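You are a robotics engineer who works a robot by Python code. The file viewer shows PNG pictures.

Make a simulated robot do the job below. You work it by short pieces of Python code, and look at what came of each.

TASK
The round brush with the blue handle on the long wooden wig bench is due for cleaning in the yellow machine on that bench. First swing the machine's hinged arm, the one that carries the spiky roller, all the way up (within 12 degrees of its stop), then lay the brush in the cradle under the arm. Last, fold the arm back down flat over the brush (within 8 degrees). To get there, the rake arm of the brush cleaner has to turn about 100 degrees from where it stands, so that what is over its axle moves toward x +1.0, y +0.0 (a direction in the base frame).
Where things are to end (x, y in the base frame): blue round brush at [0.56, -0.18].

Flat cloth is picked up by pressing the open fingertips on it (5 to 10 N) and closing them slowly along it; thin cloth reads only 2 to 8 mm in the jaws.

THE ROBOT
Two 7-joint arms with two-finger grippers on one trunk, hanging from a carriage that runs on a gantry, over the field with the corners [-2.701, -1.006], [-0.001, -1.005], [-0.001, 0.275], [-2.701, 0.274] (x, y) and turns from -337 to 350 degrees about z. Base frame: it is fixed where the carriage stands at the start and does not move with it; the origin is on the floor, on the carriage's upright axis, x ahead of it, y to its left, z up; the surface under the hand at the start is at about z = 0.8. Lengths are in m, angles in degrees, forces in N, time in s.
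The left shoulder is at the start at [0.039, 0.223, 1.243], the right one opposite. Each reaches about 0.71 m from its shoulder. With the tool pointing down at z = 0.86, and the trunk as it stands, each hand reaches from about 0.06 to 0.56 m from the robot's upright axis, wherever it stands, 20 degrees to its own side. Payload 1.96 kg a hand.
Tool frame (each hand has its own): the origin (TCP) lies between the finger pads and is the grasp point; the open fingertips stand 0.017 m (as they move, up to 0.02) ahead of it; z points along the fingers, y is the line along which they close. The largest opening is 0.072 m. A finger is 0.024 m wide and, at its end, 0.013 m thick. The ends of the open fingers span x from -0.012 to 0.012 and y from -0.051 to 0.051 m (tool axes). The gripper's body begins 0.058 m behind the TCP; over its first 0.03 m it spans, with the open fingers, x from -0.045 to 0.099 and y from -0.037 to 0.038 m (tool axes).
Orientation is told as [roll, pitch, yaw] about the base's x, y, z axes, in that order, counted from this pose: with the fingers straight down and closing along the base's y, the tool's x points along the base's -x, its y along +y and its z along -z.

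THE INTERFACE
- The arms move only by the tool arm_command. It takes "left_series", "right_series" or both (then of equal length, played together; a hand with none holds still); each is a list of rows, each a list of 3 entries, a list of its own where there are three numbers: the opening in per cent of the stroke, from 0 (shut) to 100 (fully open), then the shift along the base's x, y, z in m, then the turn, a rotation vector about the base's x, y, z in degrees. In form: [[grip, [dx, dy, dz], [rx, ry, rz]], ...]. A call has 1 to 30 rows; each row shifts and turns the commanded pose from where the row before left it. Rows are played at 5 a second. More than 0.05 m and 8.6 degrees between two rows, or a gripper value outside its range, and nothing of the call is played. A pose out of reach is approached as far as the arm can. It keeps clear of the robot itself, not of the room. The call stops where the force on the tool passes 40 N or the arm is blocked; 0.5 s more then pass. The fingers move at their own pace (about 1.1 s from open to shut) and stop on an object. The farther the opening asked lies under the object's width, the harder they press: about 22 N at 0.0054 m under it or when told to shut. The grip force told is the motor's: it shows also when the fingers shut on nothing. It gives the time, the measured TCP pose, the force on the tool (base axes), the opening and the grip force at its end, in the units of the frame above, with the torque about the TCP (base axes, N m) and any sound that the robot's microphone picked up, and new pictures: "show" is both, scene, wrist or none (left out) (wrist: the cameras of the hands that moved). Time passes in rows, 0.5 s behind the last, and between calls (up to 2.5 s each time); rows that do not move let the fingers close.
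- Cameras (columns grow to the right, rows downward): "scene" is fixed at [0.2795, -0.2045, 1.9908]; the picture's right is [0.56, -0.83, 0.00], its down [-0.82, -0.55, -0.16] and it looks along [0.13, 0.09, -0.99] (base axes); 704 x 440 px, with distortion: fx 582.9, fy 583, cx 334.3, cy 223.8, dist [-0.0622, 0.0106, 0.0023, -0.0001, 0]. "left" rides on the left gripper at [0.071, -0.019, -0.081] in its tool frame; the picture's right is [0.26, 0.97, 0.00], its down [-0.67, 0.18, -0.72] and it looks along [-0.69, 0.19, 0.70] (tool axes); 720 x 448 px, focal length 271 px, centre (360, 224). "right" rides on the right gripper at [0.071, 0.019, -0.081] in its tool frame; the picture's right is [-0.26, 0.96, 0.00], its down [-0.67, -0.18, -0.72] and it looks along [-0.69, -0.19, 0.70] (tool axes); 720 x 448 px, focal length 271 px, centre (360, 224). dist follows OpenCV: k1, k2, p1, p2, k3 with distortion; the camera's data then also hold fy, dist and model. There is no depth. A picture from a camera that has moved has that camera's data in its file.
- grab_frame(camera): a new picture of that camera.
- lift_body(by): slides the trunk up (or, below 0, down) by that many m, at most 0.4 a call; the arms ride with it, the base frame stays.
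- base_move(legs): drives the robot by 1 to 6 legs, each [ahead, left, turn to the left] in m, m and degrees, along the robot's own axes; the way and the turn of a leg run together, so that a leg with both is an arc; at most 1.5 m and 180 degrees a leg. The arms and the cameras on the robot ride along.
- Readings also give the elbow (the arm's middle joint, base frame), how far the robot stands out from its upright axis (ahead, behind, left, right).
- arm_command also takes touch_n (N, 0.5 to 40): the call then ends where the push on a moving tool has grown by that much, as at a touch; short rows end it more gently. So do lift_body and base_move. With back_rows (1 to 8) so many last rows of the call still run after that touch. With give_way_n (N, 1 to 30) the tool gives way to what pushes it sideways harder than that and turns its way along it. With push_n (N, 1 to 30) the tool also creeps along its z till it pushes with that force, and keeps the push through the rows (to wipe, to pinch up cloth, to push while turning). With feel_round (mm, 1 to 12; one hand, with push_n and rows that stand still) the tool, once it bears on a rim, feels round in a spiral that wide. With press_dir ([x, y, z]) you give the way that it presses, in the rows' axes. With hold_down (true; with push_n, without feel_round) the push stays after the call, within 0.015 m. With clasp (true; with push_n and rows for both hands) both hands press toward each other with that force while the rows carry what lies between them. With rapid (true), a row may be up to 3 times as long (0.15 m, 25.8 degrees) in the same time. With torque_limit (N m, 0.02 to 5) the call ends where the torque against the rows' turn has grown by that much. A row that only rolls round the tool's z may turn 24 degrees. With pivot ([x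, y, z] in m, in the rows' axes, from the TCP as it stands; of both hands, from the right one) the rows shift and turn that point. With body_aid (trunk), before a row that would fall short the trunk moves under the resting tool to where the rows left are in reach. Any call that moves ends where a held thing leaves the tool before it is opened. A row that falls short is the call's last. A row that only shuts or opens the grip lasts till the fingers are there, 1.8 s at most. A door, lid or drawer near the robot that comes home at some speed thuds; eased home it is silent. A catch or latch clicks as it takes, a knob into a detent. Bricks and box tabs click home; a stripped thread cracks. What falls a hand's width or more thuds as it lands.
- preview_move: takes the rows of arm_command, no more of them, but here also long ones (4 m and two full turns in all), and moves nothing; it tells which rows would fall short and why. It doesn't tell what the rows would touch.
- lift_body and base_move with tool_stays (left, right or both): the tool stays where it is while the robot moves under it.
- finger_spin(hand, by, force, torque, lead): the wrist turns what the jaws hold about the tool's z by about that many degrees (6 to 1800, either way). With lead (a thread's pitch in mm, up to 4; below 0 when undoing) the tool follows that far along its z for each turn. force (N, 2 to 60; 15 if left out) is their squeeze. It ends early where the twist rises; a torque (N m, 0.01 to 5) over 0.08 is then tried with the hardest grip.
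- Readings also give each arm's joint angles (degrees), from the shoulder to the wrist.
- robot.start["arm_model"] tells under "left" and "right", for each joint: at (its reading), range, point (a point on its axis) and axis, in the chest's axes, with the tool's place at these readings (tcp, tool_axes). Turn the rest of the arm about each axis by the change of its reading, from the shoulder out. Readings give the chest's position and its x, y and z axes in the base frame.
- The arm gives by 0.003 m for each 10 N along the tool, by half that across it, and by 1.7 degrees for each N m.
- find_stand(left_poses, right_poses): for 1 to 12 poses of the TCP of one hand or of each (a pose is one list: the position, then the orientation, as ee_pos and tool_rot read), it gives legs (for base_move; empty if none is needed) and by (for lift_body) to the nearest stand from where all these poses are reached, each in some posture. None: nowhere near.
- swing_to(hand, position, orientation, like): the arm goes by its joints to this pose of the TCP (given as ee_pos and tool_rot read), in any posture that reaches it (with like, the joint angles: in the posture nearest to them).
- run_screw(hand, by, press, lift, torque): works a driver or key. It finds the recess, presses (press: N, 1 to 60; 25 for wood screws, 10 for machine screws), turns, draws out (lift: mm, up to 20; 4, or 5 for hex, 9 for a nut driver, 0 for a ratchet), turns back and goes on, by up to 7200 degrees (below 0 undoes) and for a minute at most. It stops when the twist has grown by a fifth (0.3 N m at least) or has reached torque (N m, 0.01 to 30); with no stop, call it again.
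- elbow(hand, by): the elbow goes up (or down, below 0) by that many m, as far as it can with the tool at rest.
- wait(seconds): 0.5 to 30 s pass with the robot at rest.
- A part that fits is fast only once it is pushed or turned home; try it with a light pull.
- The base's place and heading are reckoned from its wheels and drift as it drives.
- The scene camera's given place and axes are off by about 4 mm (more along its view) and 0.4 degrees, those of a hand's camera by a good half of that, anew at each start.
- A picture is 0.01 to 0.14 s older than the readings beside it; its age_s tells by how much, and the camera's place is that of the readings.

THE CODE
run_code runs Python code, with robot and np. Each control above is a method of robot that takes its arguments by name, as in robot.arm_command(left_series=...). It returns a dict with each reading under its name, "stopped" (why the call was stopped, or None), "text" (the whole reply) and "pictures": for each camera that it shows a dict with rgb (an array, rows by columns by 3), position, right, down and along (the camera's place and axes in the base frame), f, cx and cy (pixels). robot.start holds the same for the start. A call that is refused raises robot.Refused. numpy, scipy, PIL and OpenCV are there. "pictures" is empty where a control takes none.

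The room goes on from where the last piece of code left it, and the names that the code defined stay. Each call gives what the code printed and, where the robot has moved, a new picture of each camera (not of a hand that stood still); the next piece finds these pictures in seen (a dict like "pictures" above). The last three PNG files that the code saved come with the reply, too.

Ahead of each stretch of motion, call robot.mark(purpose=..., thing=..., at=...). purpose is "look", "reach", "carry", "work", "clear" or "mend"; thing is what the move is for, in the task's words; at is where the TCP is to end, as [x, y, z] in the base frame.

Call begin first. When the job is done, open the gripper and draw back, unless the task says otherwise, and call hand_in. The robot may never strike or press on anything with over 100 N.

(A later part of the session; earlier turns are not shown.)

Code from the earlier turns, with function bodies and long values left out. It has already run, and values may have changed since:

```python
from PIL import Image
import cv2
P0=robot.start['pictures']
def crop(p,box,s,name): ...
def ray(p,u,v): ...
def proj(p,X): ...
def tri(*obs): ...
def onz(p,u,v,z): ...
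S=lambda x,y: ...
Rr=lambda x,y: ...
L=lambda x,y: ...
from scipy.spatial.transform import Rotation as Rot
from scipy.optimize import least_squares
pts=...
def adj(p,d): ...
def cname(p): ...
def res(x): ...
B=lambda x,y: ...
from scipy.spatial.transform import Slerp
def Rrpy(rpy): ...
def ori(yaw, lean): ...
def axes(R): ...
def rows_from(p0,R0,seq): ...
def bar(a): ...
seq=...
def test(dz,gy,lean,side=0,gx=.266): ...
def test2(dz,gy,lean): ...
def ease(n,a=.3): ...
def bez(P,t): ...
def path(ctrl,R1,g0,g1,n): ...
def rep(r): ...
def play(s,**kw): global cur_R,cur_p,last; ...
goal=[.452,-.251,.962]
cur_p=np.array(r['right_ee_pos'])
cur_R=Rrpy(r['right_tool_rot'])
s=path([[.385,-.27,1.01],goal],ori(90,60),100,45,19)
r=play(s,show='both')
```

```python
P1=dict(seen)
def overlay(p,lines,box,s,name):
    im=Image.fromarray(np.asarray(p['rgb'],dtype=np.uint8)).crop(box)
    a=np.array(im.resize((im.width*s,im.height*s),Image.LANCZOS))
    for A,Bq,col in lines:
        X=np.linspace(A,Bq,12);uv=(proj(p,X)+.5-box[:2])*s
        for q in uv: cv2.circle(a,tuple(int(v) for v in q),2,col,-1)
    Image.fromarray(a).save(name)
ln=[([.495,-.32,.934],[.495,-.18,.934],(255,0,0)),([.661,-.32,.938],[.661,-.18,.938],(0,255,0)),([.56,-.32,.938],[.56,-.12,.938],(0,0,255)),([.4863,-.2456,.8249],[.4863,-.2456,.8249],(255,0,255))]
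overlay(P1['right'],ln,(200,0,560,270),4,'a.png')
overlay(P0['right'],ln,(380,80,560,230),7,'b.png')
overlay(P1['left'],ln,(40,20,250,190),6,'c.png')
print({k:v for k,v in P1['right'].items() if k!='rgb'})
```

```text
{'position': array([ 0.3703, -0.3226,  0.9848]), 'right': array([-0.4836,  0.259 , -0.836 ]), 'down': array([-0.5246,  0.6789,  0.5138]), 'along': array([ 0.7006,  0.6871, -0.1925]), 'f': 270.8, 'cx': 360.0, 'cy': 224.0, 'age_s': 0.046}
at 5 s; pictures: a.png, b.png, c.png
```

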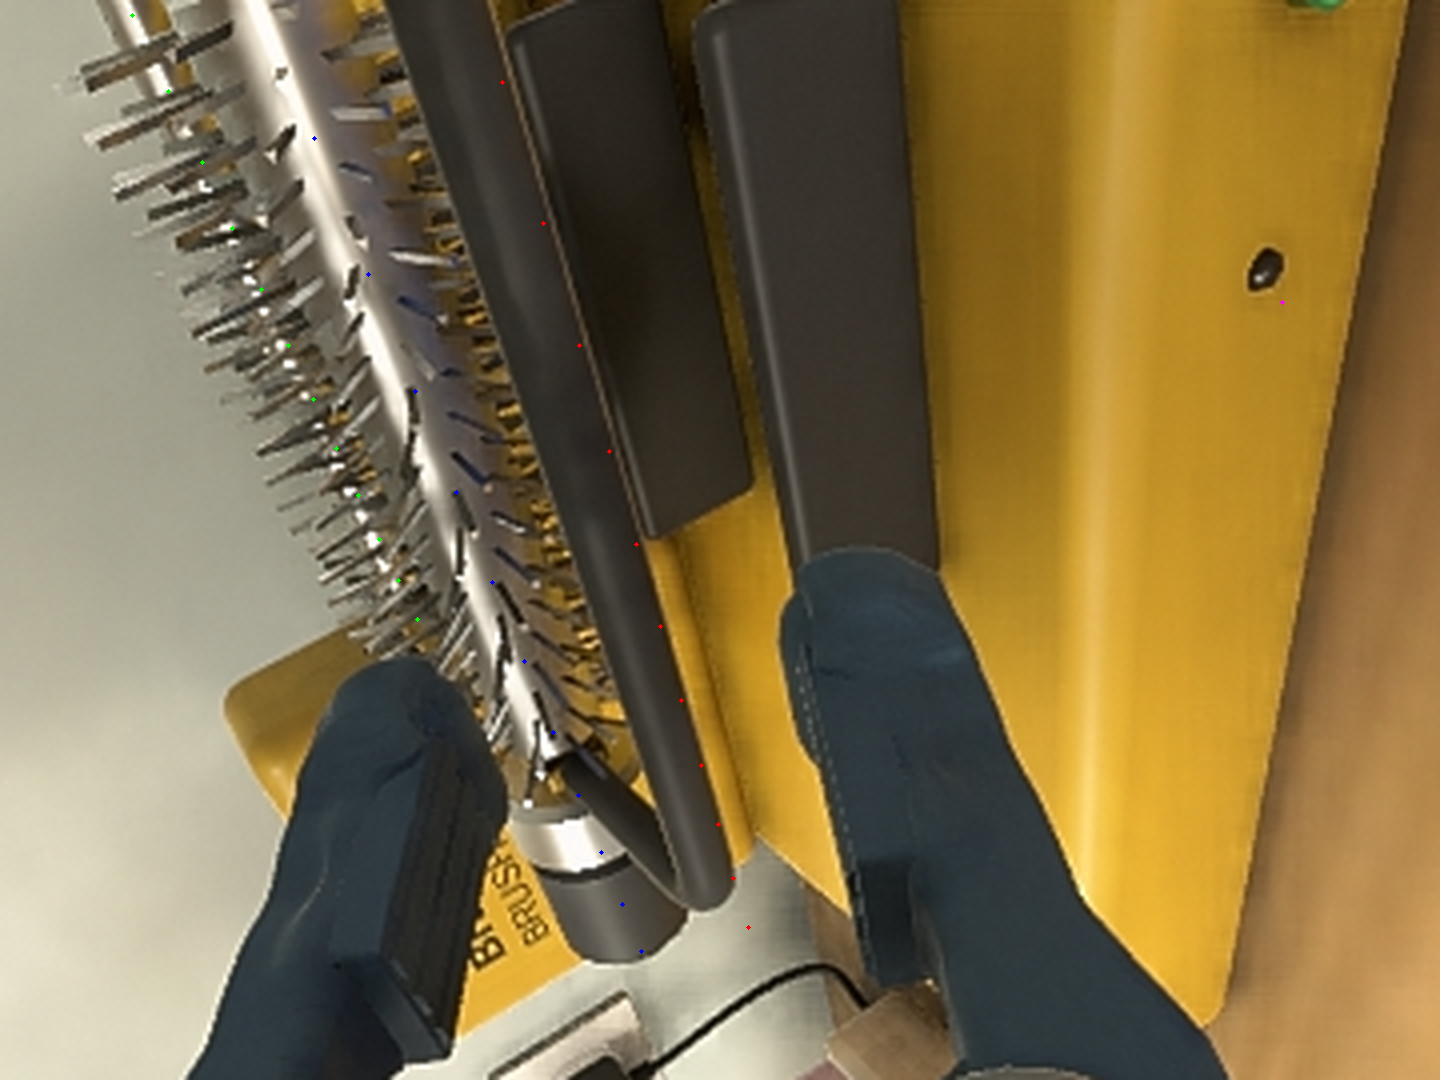

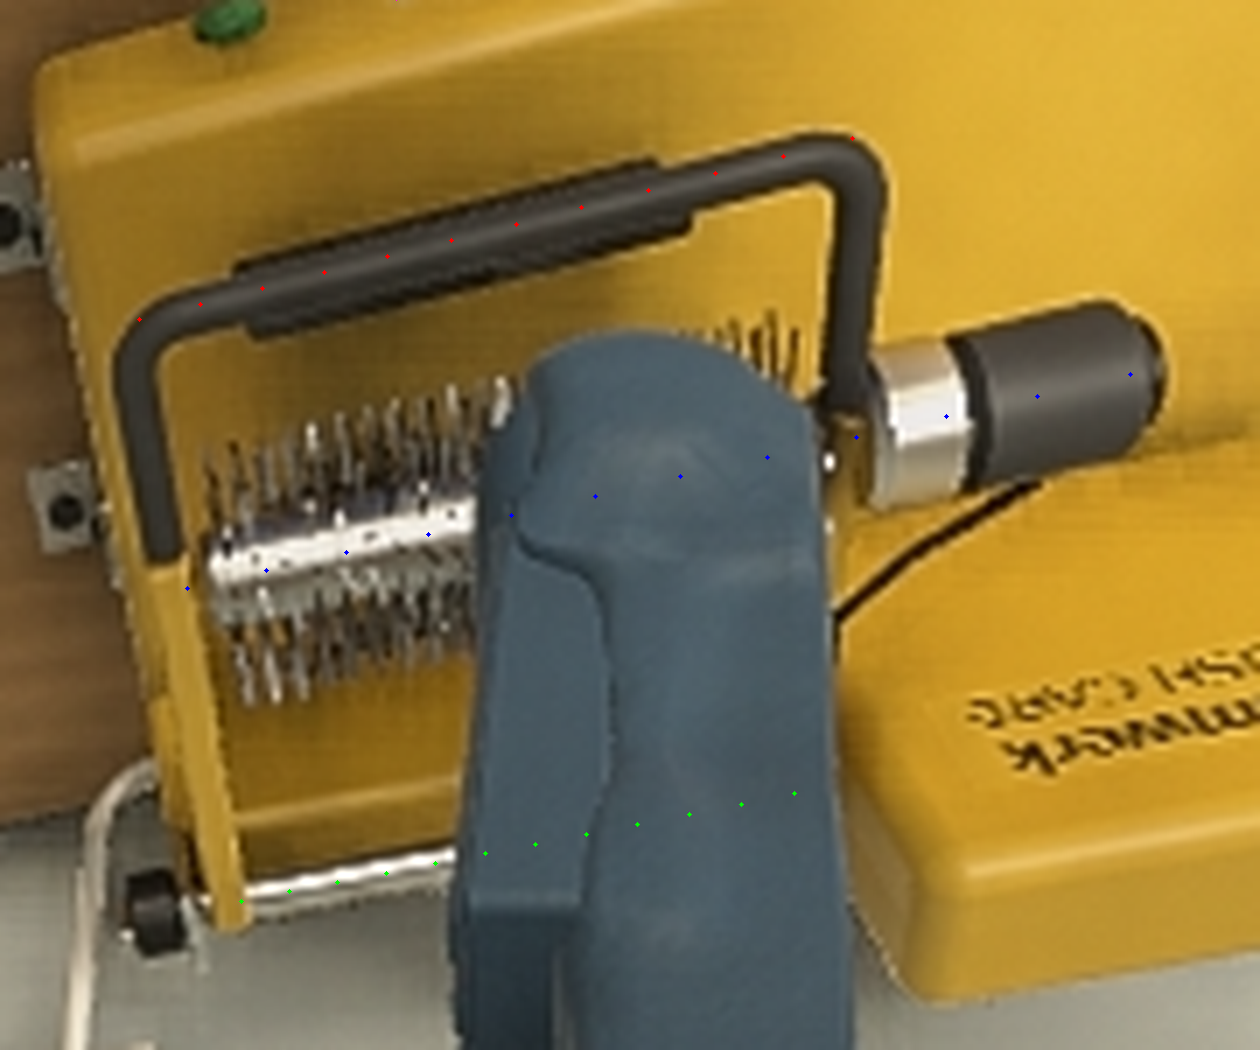

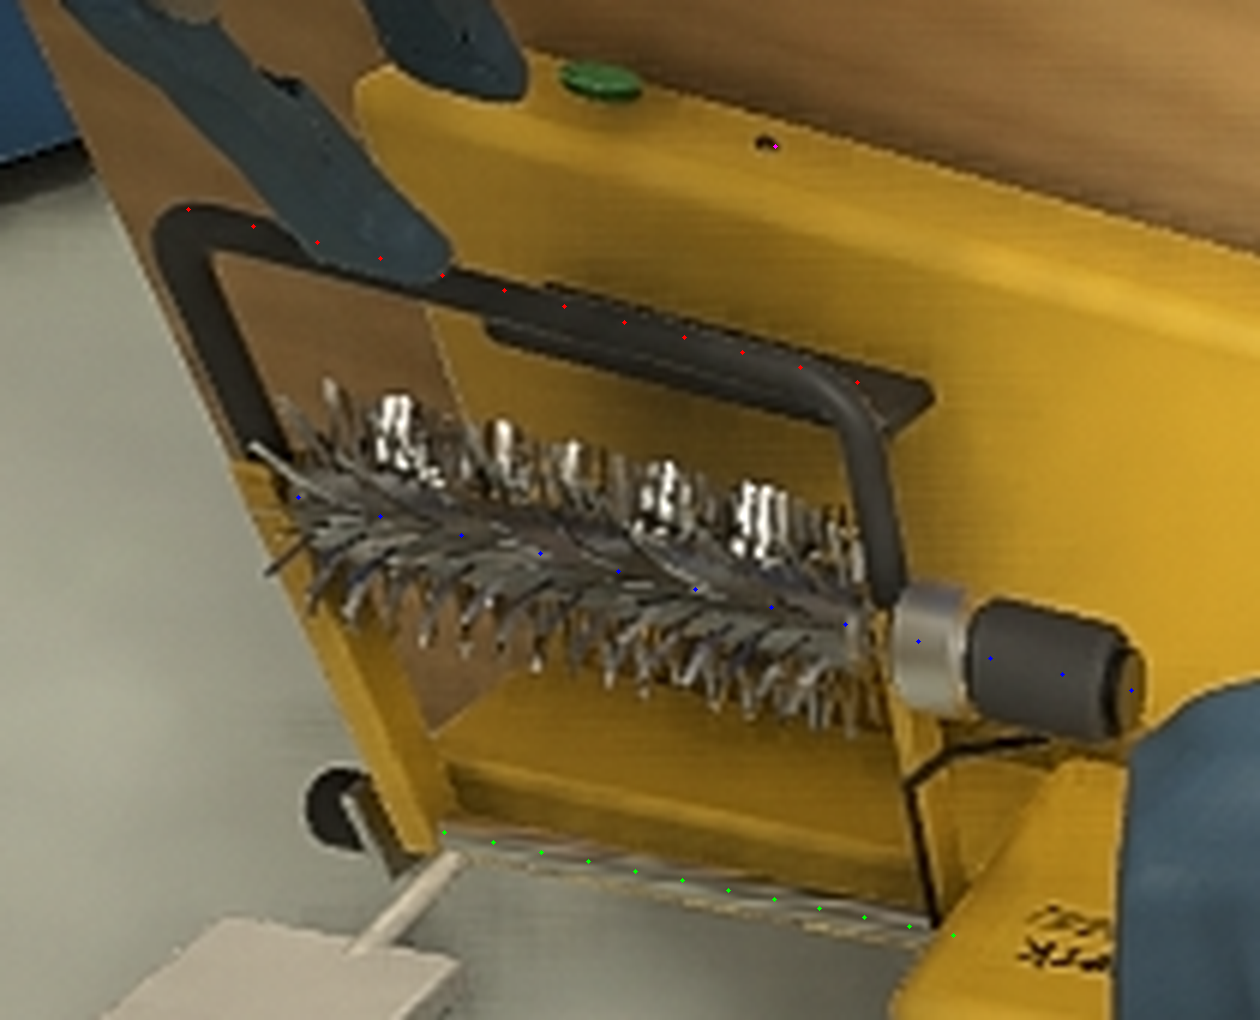

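```python
def adjc(p,d):
    q=dict(p);M=np.stack([p['right'],p['down'],p['along']],1)
    q['position']=np.array(p['position'])+M@d[:3]
    M2=M@Rot.from_rotvec(d[3:]).as_matrix()
    q['right'],q['down'],q['along']=M2.T
    return q
for PP in(P0,P1):
    for c in PP: PP[c]['name']=c
def V(p,x0,y0,s): return lambda x,y:(p,x0+x/s-.5,y0+y/s-.5)
R1=V(P1['right'],200,0,4);R0b=V(P0['right'],380,80,7);L1=V(P1['left'],40,20,6)
pts['led']=pts['led'][:3]+(R1(1266,270),L1(766,144))
pts['green']=pts['green'][:3]+(L1(600,80),)
pts['cloth']=pts['cloth'][:2]+((P1['right'],605,260.5),)
pts['plug']=pts['plug'][:3]+((P1['right'],348.5,274.5),)
pts['hr+']=pts['hr+'][:3]+(R1(570,768),L1(888,603))
pts['knob']=pts['knob'][:3]+(L1(343,808),)
for k in('hc-','hc+','axle-'):pts.pop(k,None)
lines={'bar':[R1(440,10),R1(545,360),R1(660,700),R0b(205,310),R0b(760,165),S(520,780),S(700,900),L1(270,240),L(200,213)],
'axle':[R1(125,10),R1(158,85),R0b(260,900),R0b(440,872),S(700,382),S(980,562),L1(500,840),L1(880,918)],
'roller':[R1(280,20),R1(385,300),R1(595,870),R0b(1040,398),R0b(350,562),S(445,522),S(700,700),L1(1050,668)]}
CI={'scene':0,'right':1,'left':2}
def bundle():
    names=list(pts);ln=list(lines);n0=18+3*len(names)
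    def res(x):
        r=[];C={}
        def cam(p):
            if id(p) not in C: i=CI[p['name']];C[id(p)]=adjc(p,x[6*i:6*i+6])
            return C[id(p)]
        for j,n in enumerate(names):
            X=x[18+3*j:21+3*j]
            for p,u,v in pts[n]: r+=list((proj(cam(p),X)[0]-[u,v])/0.8)
        dirn=np.array([x[-1],1,0])
        for j,n in enumerate(ln):
            X=np.array([x[n0+2*j],-.25,x[n0+2*j+1]])
            for p,u,v in lines[n]:
                o,d=ray(cam(p),u,v);nn=np.cross(X-o,dirn);nn/=np.linalg.norm(nn);r.append(nn@d*p['f']/.8)
        sg=np.array([.004]*3+[np.radians(.4)]*3)
        r+=list(x[:6]/sg)+list(x[6:12]/sg/.5)+list(x[12:18]/sg/.5)
        zs=[x[18+3*names.index('bolt%d'%i)+2] for i in(1,2,3,4)]
        r+=list((np.array(zs)-np.mean(zs))/.001)
        return np.array(r)
    x0=np.concatenate([np.zeros(18)]+[tri(*pts[n])[0] for n in names]+[[.56,.94]]*len(ln)+[[0]])
    s=least_squares(res,x0,loss='soft_l1');x=s.x;print(s.cost,'skew',x[-1])
    for i in range(3):print(x[6*i:6*i+3].round(4),np.degrees(x[6*i+3:6*i+6]).round(2))
    for j,n in enumerate(names):print(n,x[18+3*j:21+3*j].round(4))
    for j,n in enumerate(ln):print(n,x[n0+2*j:n0+2*j+2].round(4))
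    return x[:18].reshape(3,6)
CAL=bundle()
def cal(p,name=None): return adjc(p,CAL[CI[name or p['name']]])
def tric(*o): return tri(*[(cal(p),u,v) for p,u,v in o])
print('front plate top -y',tric(R1(705,15),L1(492,330),S(718,848),R0b(250,330)))
print('front plate foot +y',tric(R1(942,585),L1(930,385),R0b(655,160)))
```

```text
25.150151435657147 skew -0.0032647258340344496
[0.0017 0.0008 0.0008] [-0.42  0.21  0.07]
[-0.0002  0.0029  0.0052] [-0.08  0.09 -0.11]
[ 0.0001  0.0033 -0.0006] [-0.   -0.01 -0.07]
green [ 0.4846 -0.2868  0.8294]
led [ 0.4885 -0.2464  0.8301]
hr- [ 0.5556 -0.3248  0.9388]
hr+ [ 0.555  -0.1809  0.9398]
motor [ 0.5626 -0.1205  0.9418]
knob [ 0.6625 -0.3449  0.9416]
bolt1 [ 0.5307 -0.0222  0.8037]
bolt2 [ 0.6203 -0.0221  0.8037]
bolt3 [ 0.53   -0.3497  0.8036]
bolt4 [ 0.6203 -0.35    0.8036]
roll [0.3585 0.2165 0.8611]
cloth [ 0.4118 -0.1092  0.8044]
plug [0.7307 0.1474 0.9483]
bar [0.499 0.938]
axle [0.664  0.9399]
roller [0.5653 0.9371]
front plate top -y (array([ 0.5306, -0.2949,  0.8903]), [0.0007, 0.0005, 0.0019, 0.0014])
front plate foot +y (array([ 0.5278, -0.1971,  0.8627]), [0.0016, 0.0002, 0.0014])
at 5 s; pictures: none, as the robot has not moved
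```

```python
AX=np.array([.663,-.251,.940]);RAD=.165
robot.mark(purpose='reach',thing="handle of the brush cleaner's rake arm",at=list(map(float,bar(0))))
s=path([[.47,-.251,.956],bar(0)],ori(90,60),45,45,5)
s+=[(10,bar(0),ori(90,60))]
r=play(s,show='both')
```

```text
stopped None
time_s 7.5
right_ee_pos [0.4971, -0.2514, 0.9416]
right_tool_rot [-59.8, 0.3, 89.9]
right_force [-0.2, -0.3, -1.0]
right_wrist_torque [0.0, -0.01, -0.02]
right_width 0.008
right_finger_force 0.0
right_joint angles [115.3, -5.9, -11.8, 108.8, -10.4, 52.8, -86.9]
right_elbow [0.2886, -0.2029, 1.2896]
chest position [-0.0018, 0.0005, 1.2042]
aim [ 0.498 -0.251  0.94 ]
at 8 s; pictures: scene, right
```

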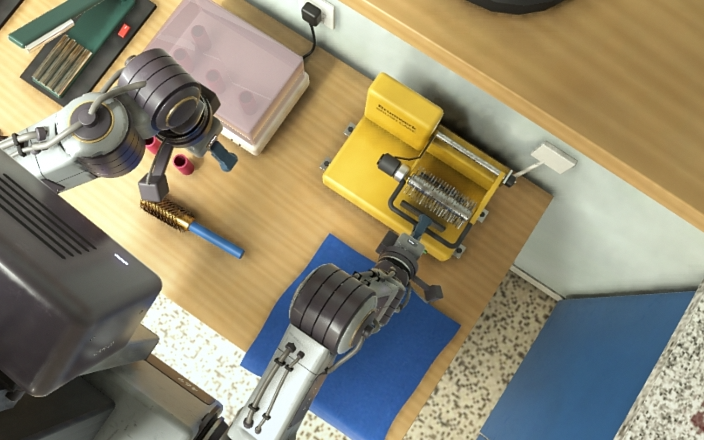

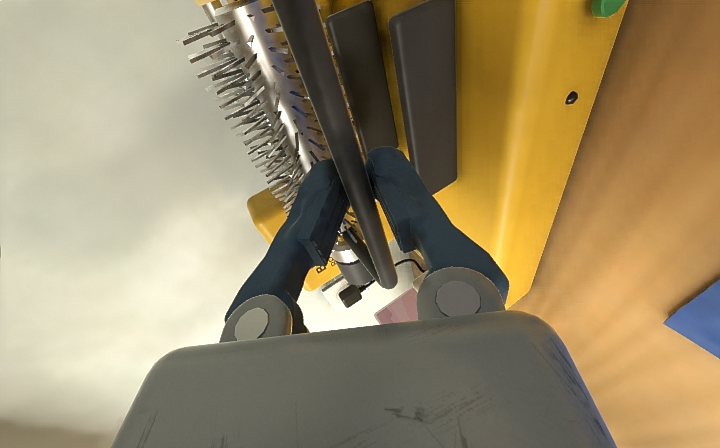

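```python
P2=dict(seen)
for c in P2:P2[c]['name']=c
tp=np.array(last['right_ee_pos'])
ln=[(tp+[0,-.05,0],tp+[0,.06,0],(255,0,0)),([.663,-.32,.94],[.663,-.18,.94],(0,255,0))]
overlay(P2['right'],ln,(170,0,630,310),3,'a.png')
overlay(cal(P2['right']),ln,(170,0,630,310),3,'b.png')
print(last['text'])
```

```text
time_s: 7.5
left_ee_pos: [0.3638, 0.0532, 1.2775]
left_tool_rot: [0.1, 0.0, 0.0]
left_force: [0.8, -0.1, 0.6]
left_wrist_torque: [0.01, 0.01, 0.01]
left_width: 0.0719
left_finger_force: 0.0
left_joint angles: [166.2, -6.4, 32.3, 80.3, 21.7, -84.3, 11.2]
left_elbow: [0.1258, 0.1798, 1.4451]
right_ee_pos: [0.4971, -0.2514, 0.9416]
right_tool_rot: [-59.8, 0.3, 89.9]
right_force: [-0.2, -0.3, -1.0]
right_wrist_torque: [0.0, -0.01, -0.02]
right_width: 0.008
right_finger_force: 0.0
right_joint angles: [115.3, -5.9, -11.8, 108.8, -10.4, 52.8, -86.9]
right_elbow: [0.2886, -0.2029, 1.2896]
right joints allow a turn about the tool's z of: [360.0, -100.0]
trunk travel left (down, up): [-0.526, 0.314]
robot x, y, heading: [-0.0025, -0.0014, 0.4]
stands out: [0.523, 0.094, 0.279, 0.351]
chest position: [-0.0018, 0.0005, 1.2042]
chest axes: [[1.0, 0.0, 0.0], [0.0, 1.0, 0.0], [0.0, 0.0, 1.0]]
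at 8 s; pictures: a.png, b.png
```

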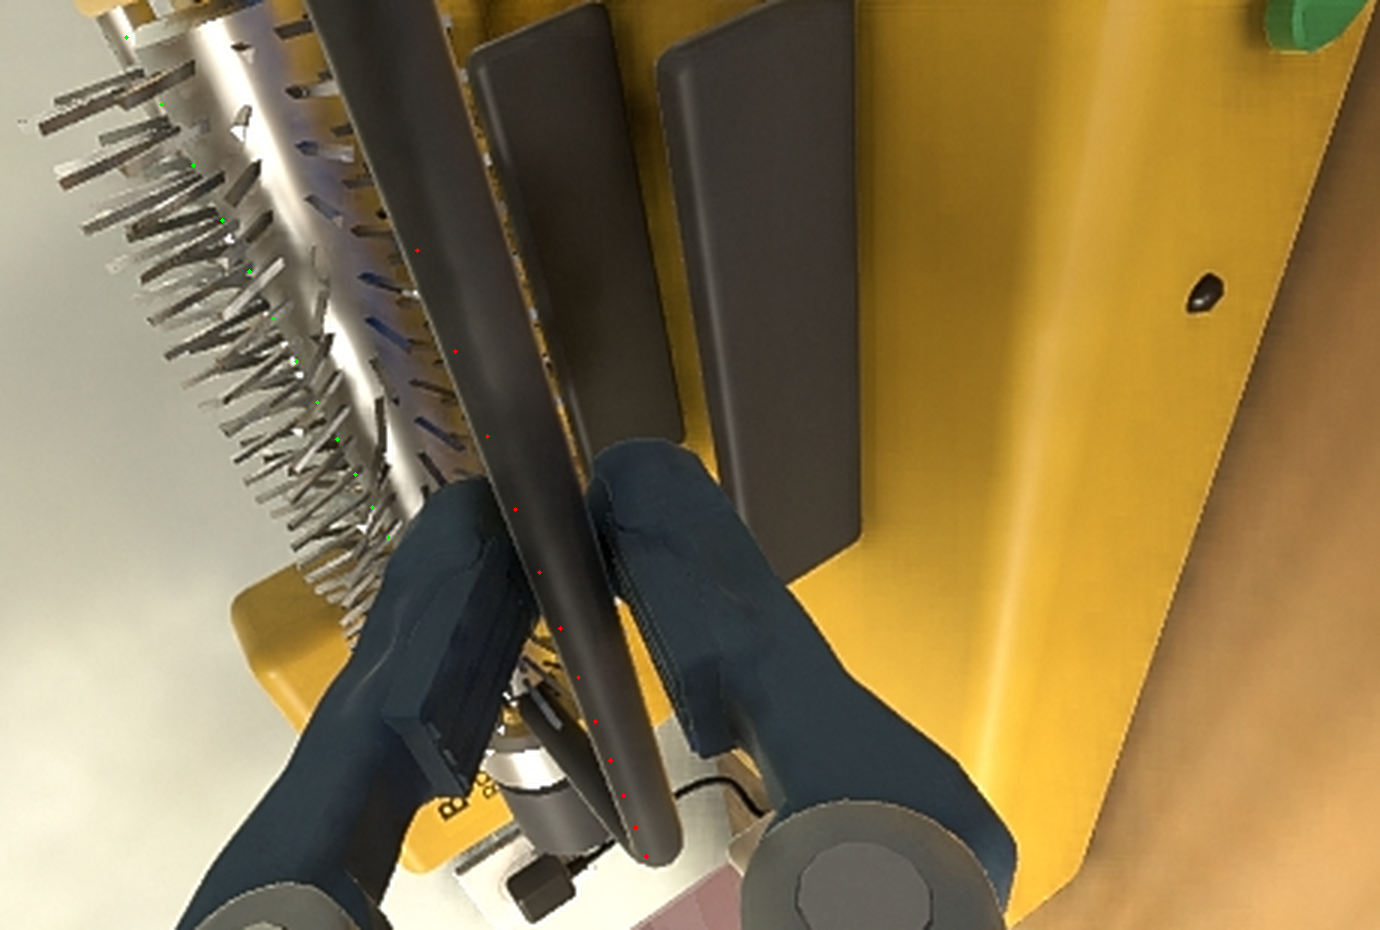

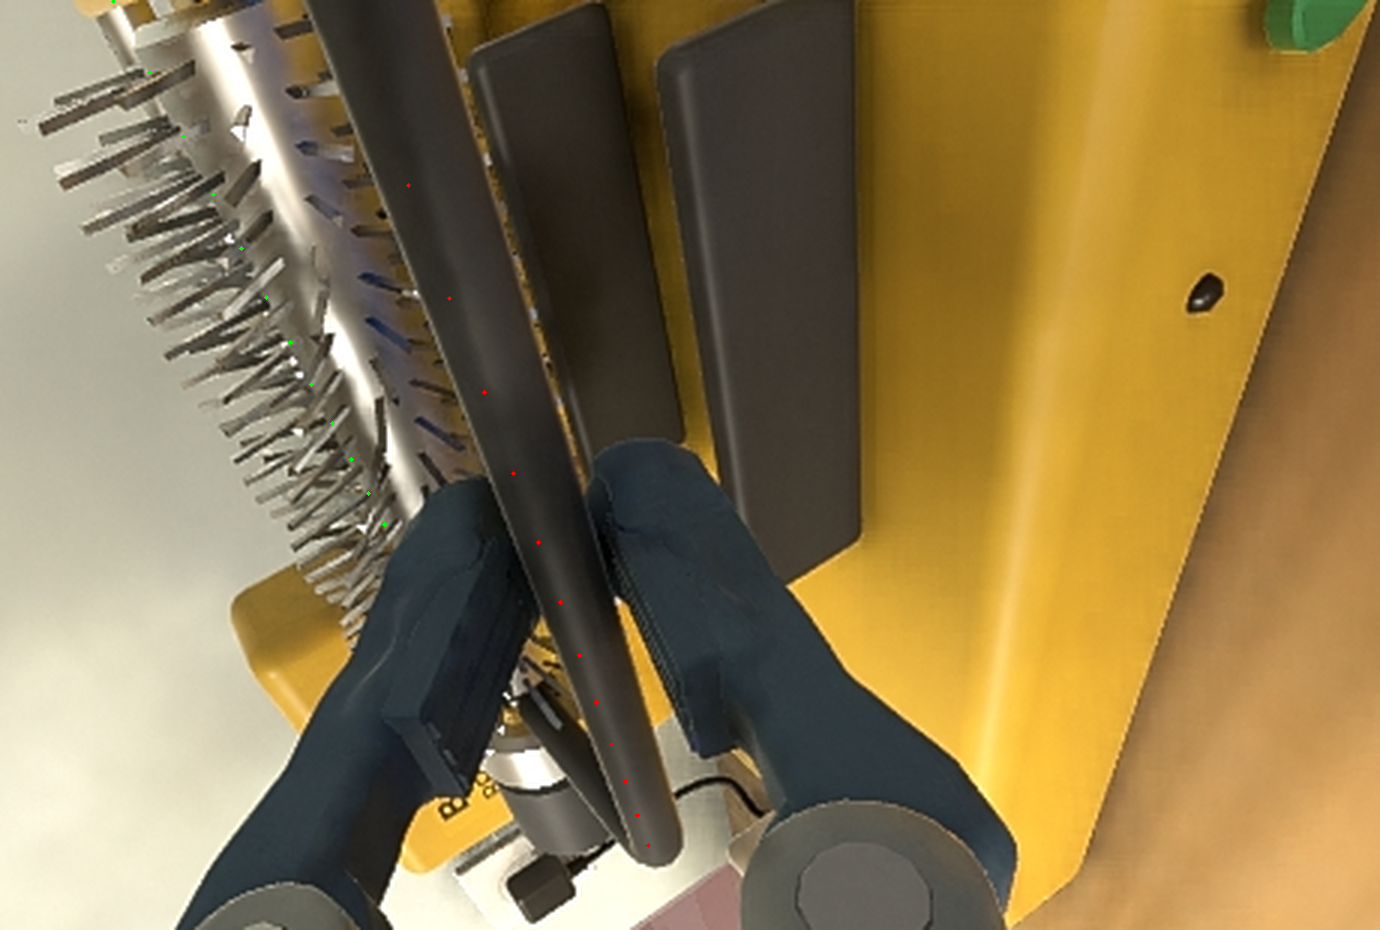

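```python
R2=V(P2['right'],170,0,3)
pts['led']+=(R2(1205,293),);pts['cloth']+=((P2['right'],664,323),);pts['hr+']+=(R2(532,708),);pts['plug']+=(R2(541,886),)
lines['bar']+=[R2(378,20),R2(505,400),R2(625,750)];lines['axle']+=[R2(120,25),R2(158,95)];lines['roller']+=[R2(225,40),R2(545,790)]
CAL=bundle()
def arc(a0,a1,n,g,yaw,acc=.25):
    return [(g,bar(a),ori(yaw,60-a*.08)) for a in a0+(a1-a0)*ease(n,acc)]
print(robot.preview_move(right_series=rows_from(cur_p,cur_R,arc(0,100,25,3,90)))['text'])
robot.mark(purpose='work',thing="rake arm of the brush cleaner",at=list(map(float,bar(98))))
r=play([(3,bar(0),ori(90,60))]+arc(0,50,13,3,90),show='both')
```

```text
39.54072497249497 skew 0.0017779181433966182
[0.0016 0.0012 0.003 ] [-0.49  0.24 -0.01]
[-0.0005  0.003   0.0051] [-0.1   0.12 -0.36]
[-0.0006  0.0018 -0.0007] [ 0.03 -0.08 -0.18]
green [ 0.4834 -0.2879  0.8311]
led [ 0.4875 -0.2476  0.8322]
hr- [ 0.554  -0.3253  0.9407]
hr+ [ 0.5527 -0.1817  0.9409]
motor [ 0.5607 -0.1218  0.9431]
knob [ 0.6604 -0.345   0.9436]
bolt1 [ 0.5286 -0.0242  0.8065]
bolt2 [ 0.6177 -0.0241  0.8065]
bolt3 [ 0.5285 -0.3505  0.8065]
bolt4 [ 0.6184 -0.3506  0.8064]
roll [0.3565 0.2111 0.8691]
cloth [ 0.411  -0.1116  0.8061]
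plug [0.7272 0.1448 0.9499]
bar [0.4976 0.9396]
axle [0.6619 0.9417]
roller [0.562  0.9401]
every row is in reach
stopped stopped in row 6 (right hand): the held thing left the tool; the commanded pose is now the measured one
time_s 10.1
right_ee_pos [0.5049, -0.2493, 0.9843]
right_tool_rot [-58.7, 0.1, 90.0]
right_force [1.1, -1.7, -1.9]
right_wrist_torque [0.0, 0.06, 0.03]
right_width 0.0028
right_finger_force 19.7
right_joint angles [124.1, -6.6, -12.8, 111.9, -12.9, 45.8, -88.1]
right_elbow [0.2681, -0.2014, 1.3284]
chest position [-0.0018, 0.0005, 1.2045]
aim [ 0.5049 -0.2493  0.9843]
at 10 s; pictures: scene, right
```

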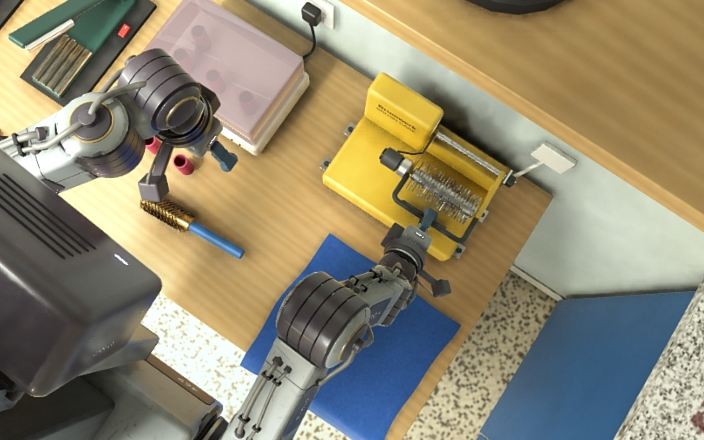

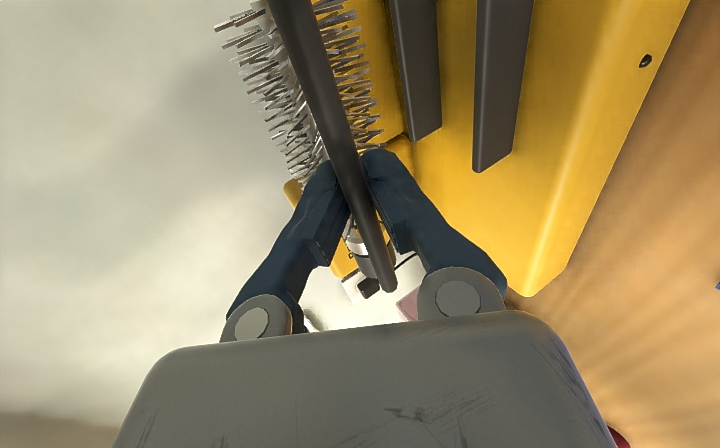

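```python
P3=dict(seen)
for c in P3:P3[c]['name']=c
print(last['text'])
tp=np.array(last['right_ee_pos'])
ln=[(tp+[0,-.05,0],tp+[0,.06,0],(255,0,0))]
overlay(cal(P3['right']),ln,(170,0,630,310),3,'a.png')
a=np.hstack([np.asarray(P[ 'right']['rgb'])[120:310,280:440] for P in(P2,P3)])
Image.fromarray(a.astype(np.uint8)).resize((1600,950),Image.LANCZOS).save('b.png')
```

```text
time_s: 10.1
left_ee_pos: [0.3638, 0.0531, 1.2776]
left_tool_rot: [0.1, 0.0, 0.0]
left_force: [-0.4, 0.4, -0.7]
left_wrist_torque: [0.0, 0.01, -0.03]
left_width: 0.0719
left_finger_force: 0.0
left_joint angles: [166.2, -6.3, 32.4, 80.3, 21.7, -84.2, 11.2]
left_elbow: [0.1209, 0.1803, 1.4475]
right_ee_pos: [0.5049, -0.2493, 0.9843]
right_tool_rot: [-58.7, 0.1, 90.0]
right_force: [1.1, -1.7, -1.9]
right_wrist_torque: [0.0, 0.06, 0.03]
right_width: 0.0028
right_finger_force: 19.7
right_joint angles: [124.1, -6.6, -12.8, 111.9, -12.9, 45.8, -88.1]
right_elbow: [0.2681, -0.2014, 1.3284]
right joints allow a turn about the tool's z of: [340.0, -100.0]
trunk travel left (down, up): [-0.527, 0.313]
robot x, y, heading: [-0.0025, -0.0014, 0.4]
stands out: [0.529, 0.094, 0.279, 0.351]
chest position: [-0.0018, 0.0005, 1.2045]
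chest axes: [[1.0, 0.0, 0.0], [0.0, 1.0, 0.0], [0.0, 0.0, 1.0]]
stopped in row 6 (right hand): the held thing left the tool; the commanded pose is now the measured one
at 10 s; pictures: a.png, b.png
```

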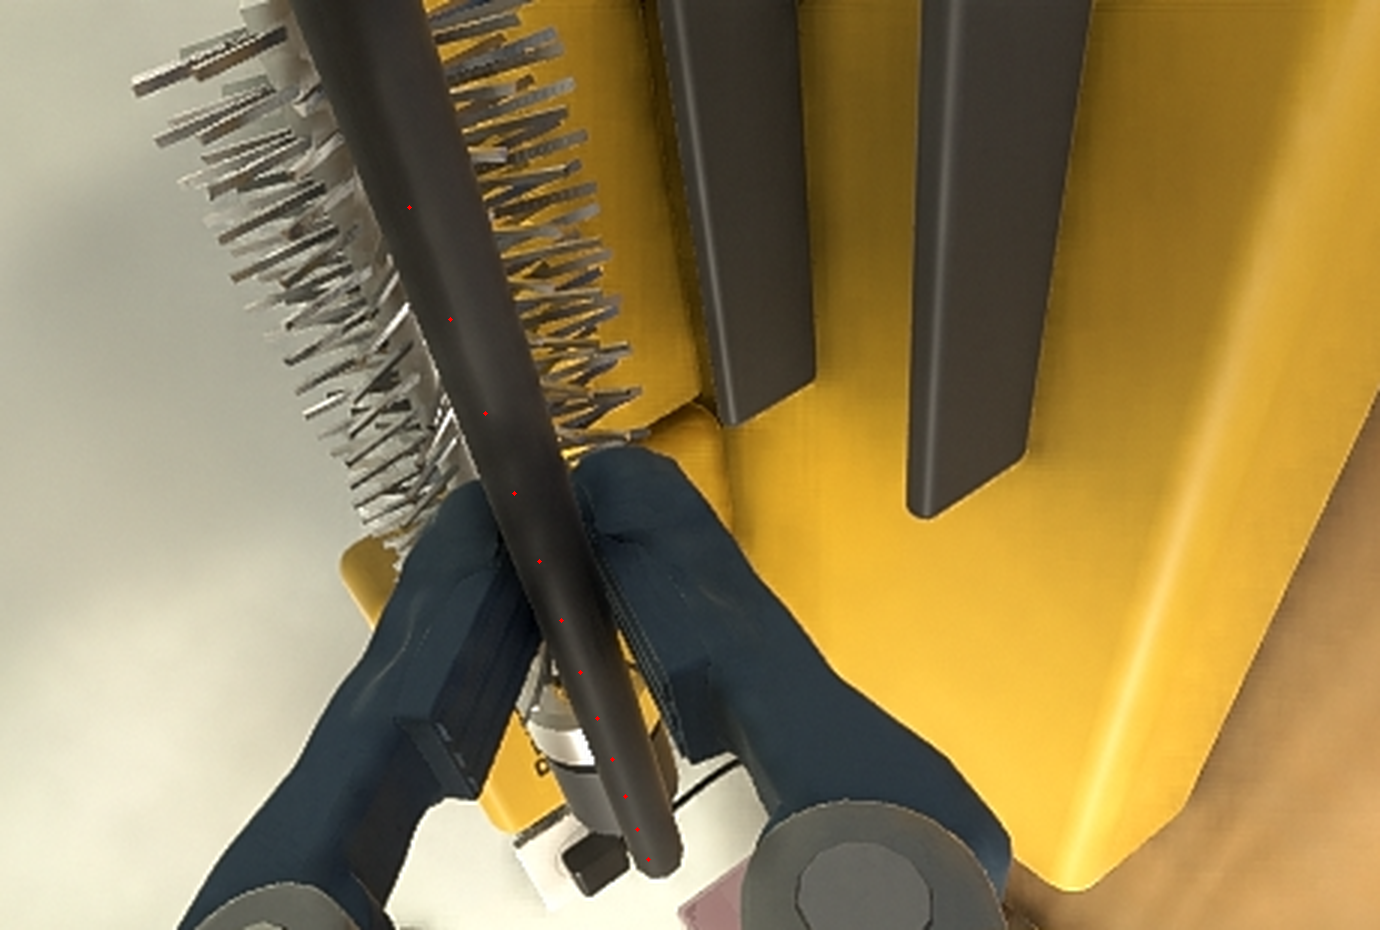

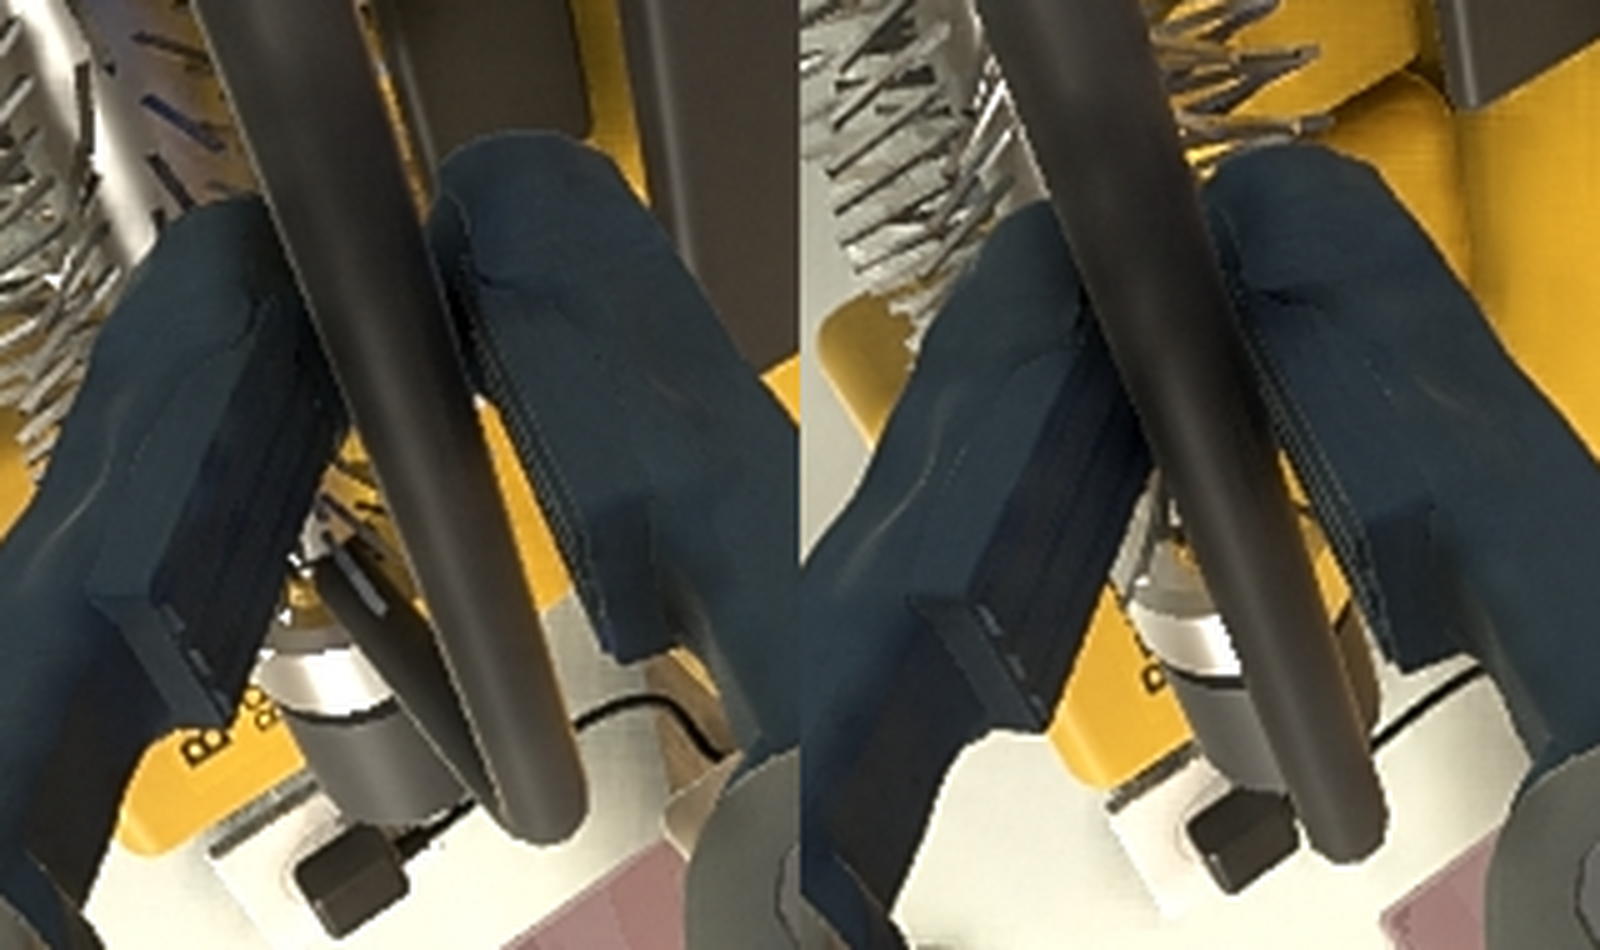

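```python
robot.mark(purpose='work',thing="rake arm of the brush cleaner",at=list(map(float,bar(98))))
AX=np.array([.663,-.250,.9405])
r=play(arc(16,70,14,3,90),show='both')
```

```text
stopped None
time_s 13.3
right_ee_pos [0.6063, -0.2494, 1.0902]
right_tool_rot [-53.5, -0.2, 89.8]
right_force [6.0, 1.1, -17.2]
right_wrist_torque [0.0, 0.08, -0.02]
right_width 0.0005
right_finger_force 17.3
right_joint angles [131.1, -6.3, -15.4, 85.3, -13.8, 7.8, -82.2]
right_elbow [0.2549, -0.2039, 1.3543]
chest position [-0.0015, 0.0006, 1.2051]
aim [ 0.6066 -0.25    1.0955]
at 13 s; pictures: scene, right
```

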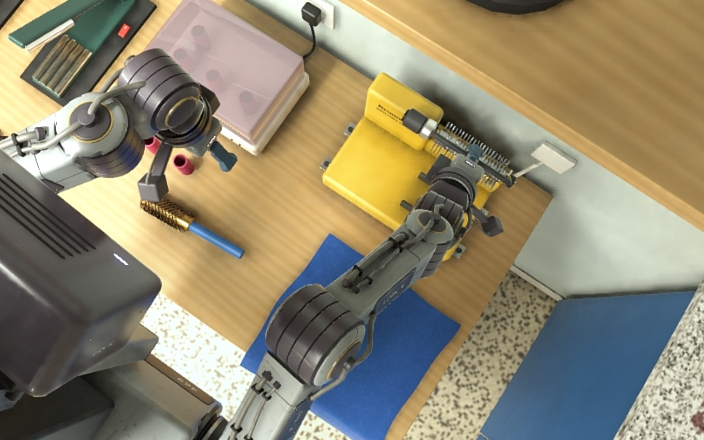

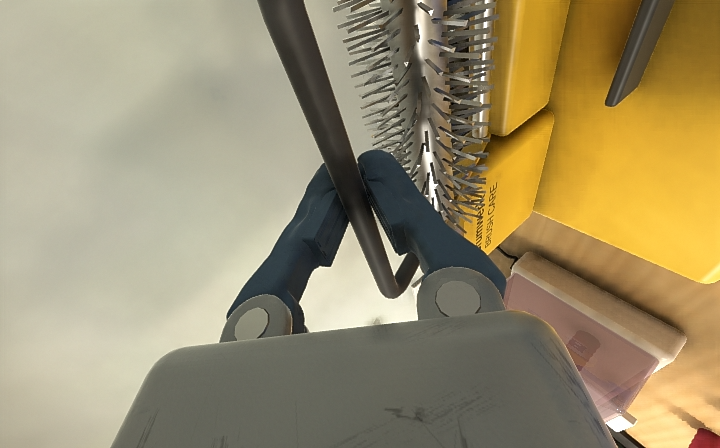

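```python
P4=dict(seen)
for c in P4:P4[c]['name']=c
tp=np.array(last['right_ee_pos'])
AXT=np.array([.662,-.252,.940])
def barT(a,R=.165): a=np.radians(a);return AXT+R*np.array([-np.cos(a),0,np.sin(a)])
dy=np.array([0,.07,0])
ln=[(tp-dy,tp+dy,(255,0,0)),(AXT-dy,AXT+dy,(0,255,0)),(barT(68)-dy,barT(68)+dy,(0,0,255))]
overlay(cal(P4['right']),ln,(230,0,690,310),3,'a.png')
overlay(cal(P4['scene']),ln,(380,90,540,230),7,'b.png')
```

```text
at 13 s; pictures: a.png, b.png
```

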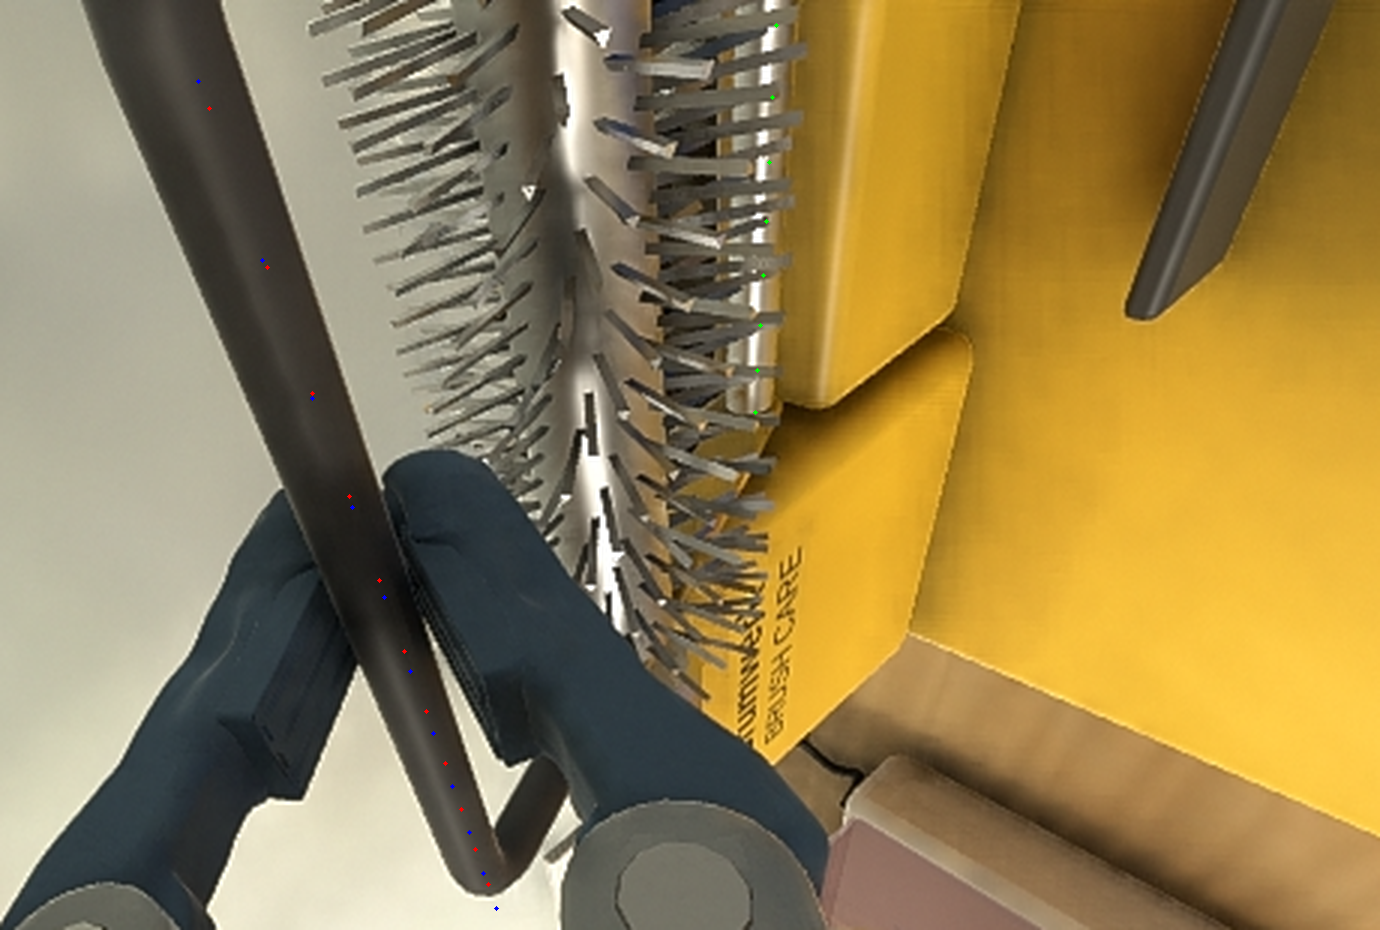

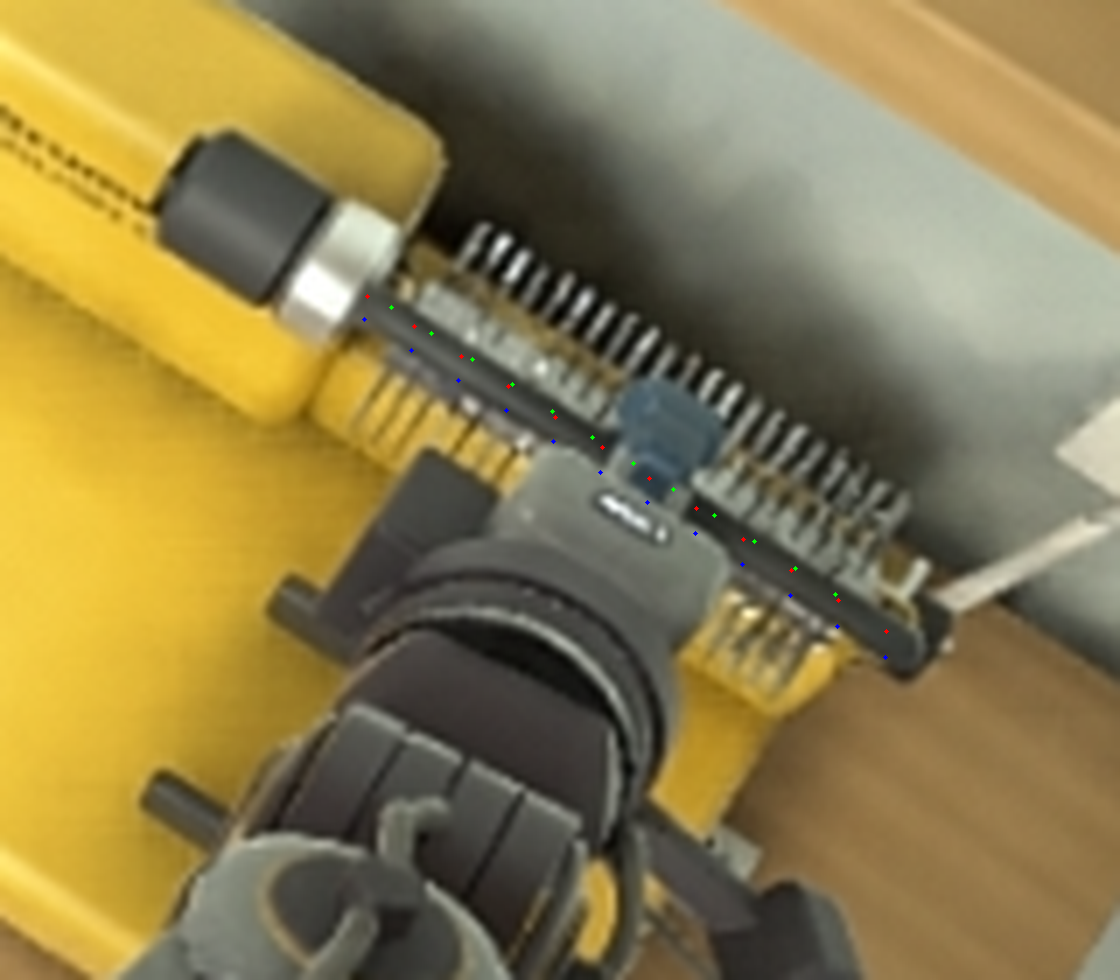

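```python
R4=V(P4['right'],230,0,3);R3=V(P3['right'],170,0,3)
p,u,v=R4(1150,735);print('wall',onz(cal(p),u,v,.803))
RAD=.160
robot.mark(purpose='work',thing="rake arm of the brush cleaner",at=list(map(float,bar(100))))
r=play(arc(70,93,7,3,90),show='both')
```

```text
wall [0.5671 0.0147 0.803 ]
stopped None
time_s 15.0
right_ee_pos [0.6716, -0.2515, 1.1]
right_tool_rot [-52.6, -0.2, 89.9]
right_force [-0.7, -1.7, -6.5]
right_wrist_torque [0.0, -0.01, -0.02]
right_width 0.0
right_finger_force 17.6
right_joint angles [118.5, -2.5, -15.1, 56.5, -12.9, -8.6, -79.2]
right_elbow [0.2812, -0.2173, 1.3045]
chest position [-0.001, -0.0004, 1.2039]
aim [ 0.6714 -0.25    1.1003]
at 15 s; pictures: scene, right
```

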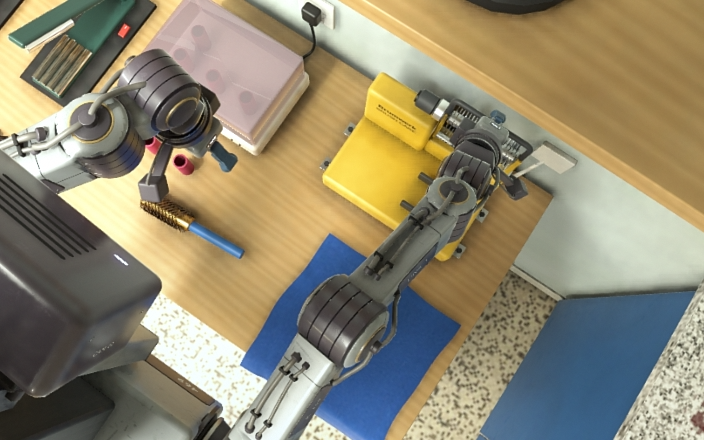

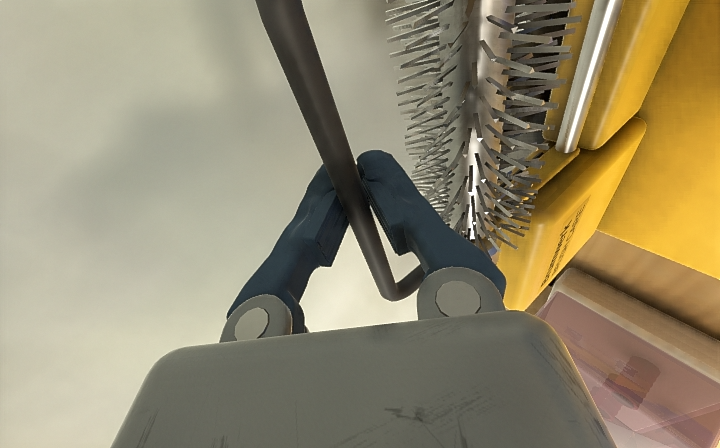

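```python
P5=dict(seen)
for c in P5:P5[c]['name']=c
print('wall',onz(cal(P0['scene']),*S(330,80)[1:],.803),onz(cal(P0['scene']),*S(1200,635)[1:],.803),onz(cal(P0['right']),*Rr(1000,524)[1:],.803))
RAD=.159
r=play([(3,bar(a),ori(90,60-a*.08)) for a in(95,97,98.5,100,101,102,103)],touch_n=4,show='both')
```

```text
wall [0.7367 0.0151 0.803 ] [ 0.7384 -0.4218  0.803 ] [0.734  0.0991 0.803 ]
stopped stopped in row 4 (right hand): the force on the tool changed by as much as was asked; the commanded pose now lies on the row's line, as far along as the tool got
time_s 16.4
right_ee_pos [0.6805, -0.2511, 1.1001]
right_tool_rot [-52.3, -0.1, 90.0]
right_force [-0.2, -0.4, -3.7]
right_wrist_torque [0.05, -0.07, 0.04]
right_width 0.0
right_finger_force 8.2
right_joint angles [115.5, -1.8, -15.0, 50.5, -12.7, -11.8, -78.8]
right_elbow [0.2858, -0.2223, 1.2926]
chest position [-0.0006, -0.0003, 1.2039]
aim [ 0.6805 -0.2511  1.1001]
at 16 s; pictures: scene, right
```

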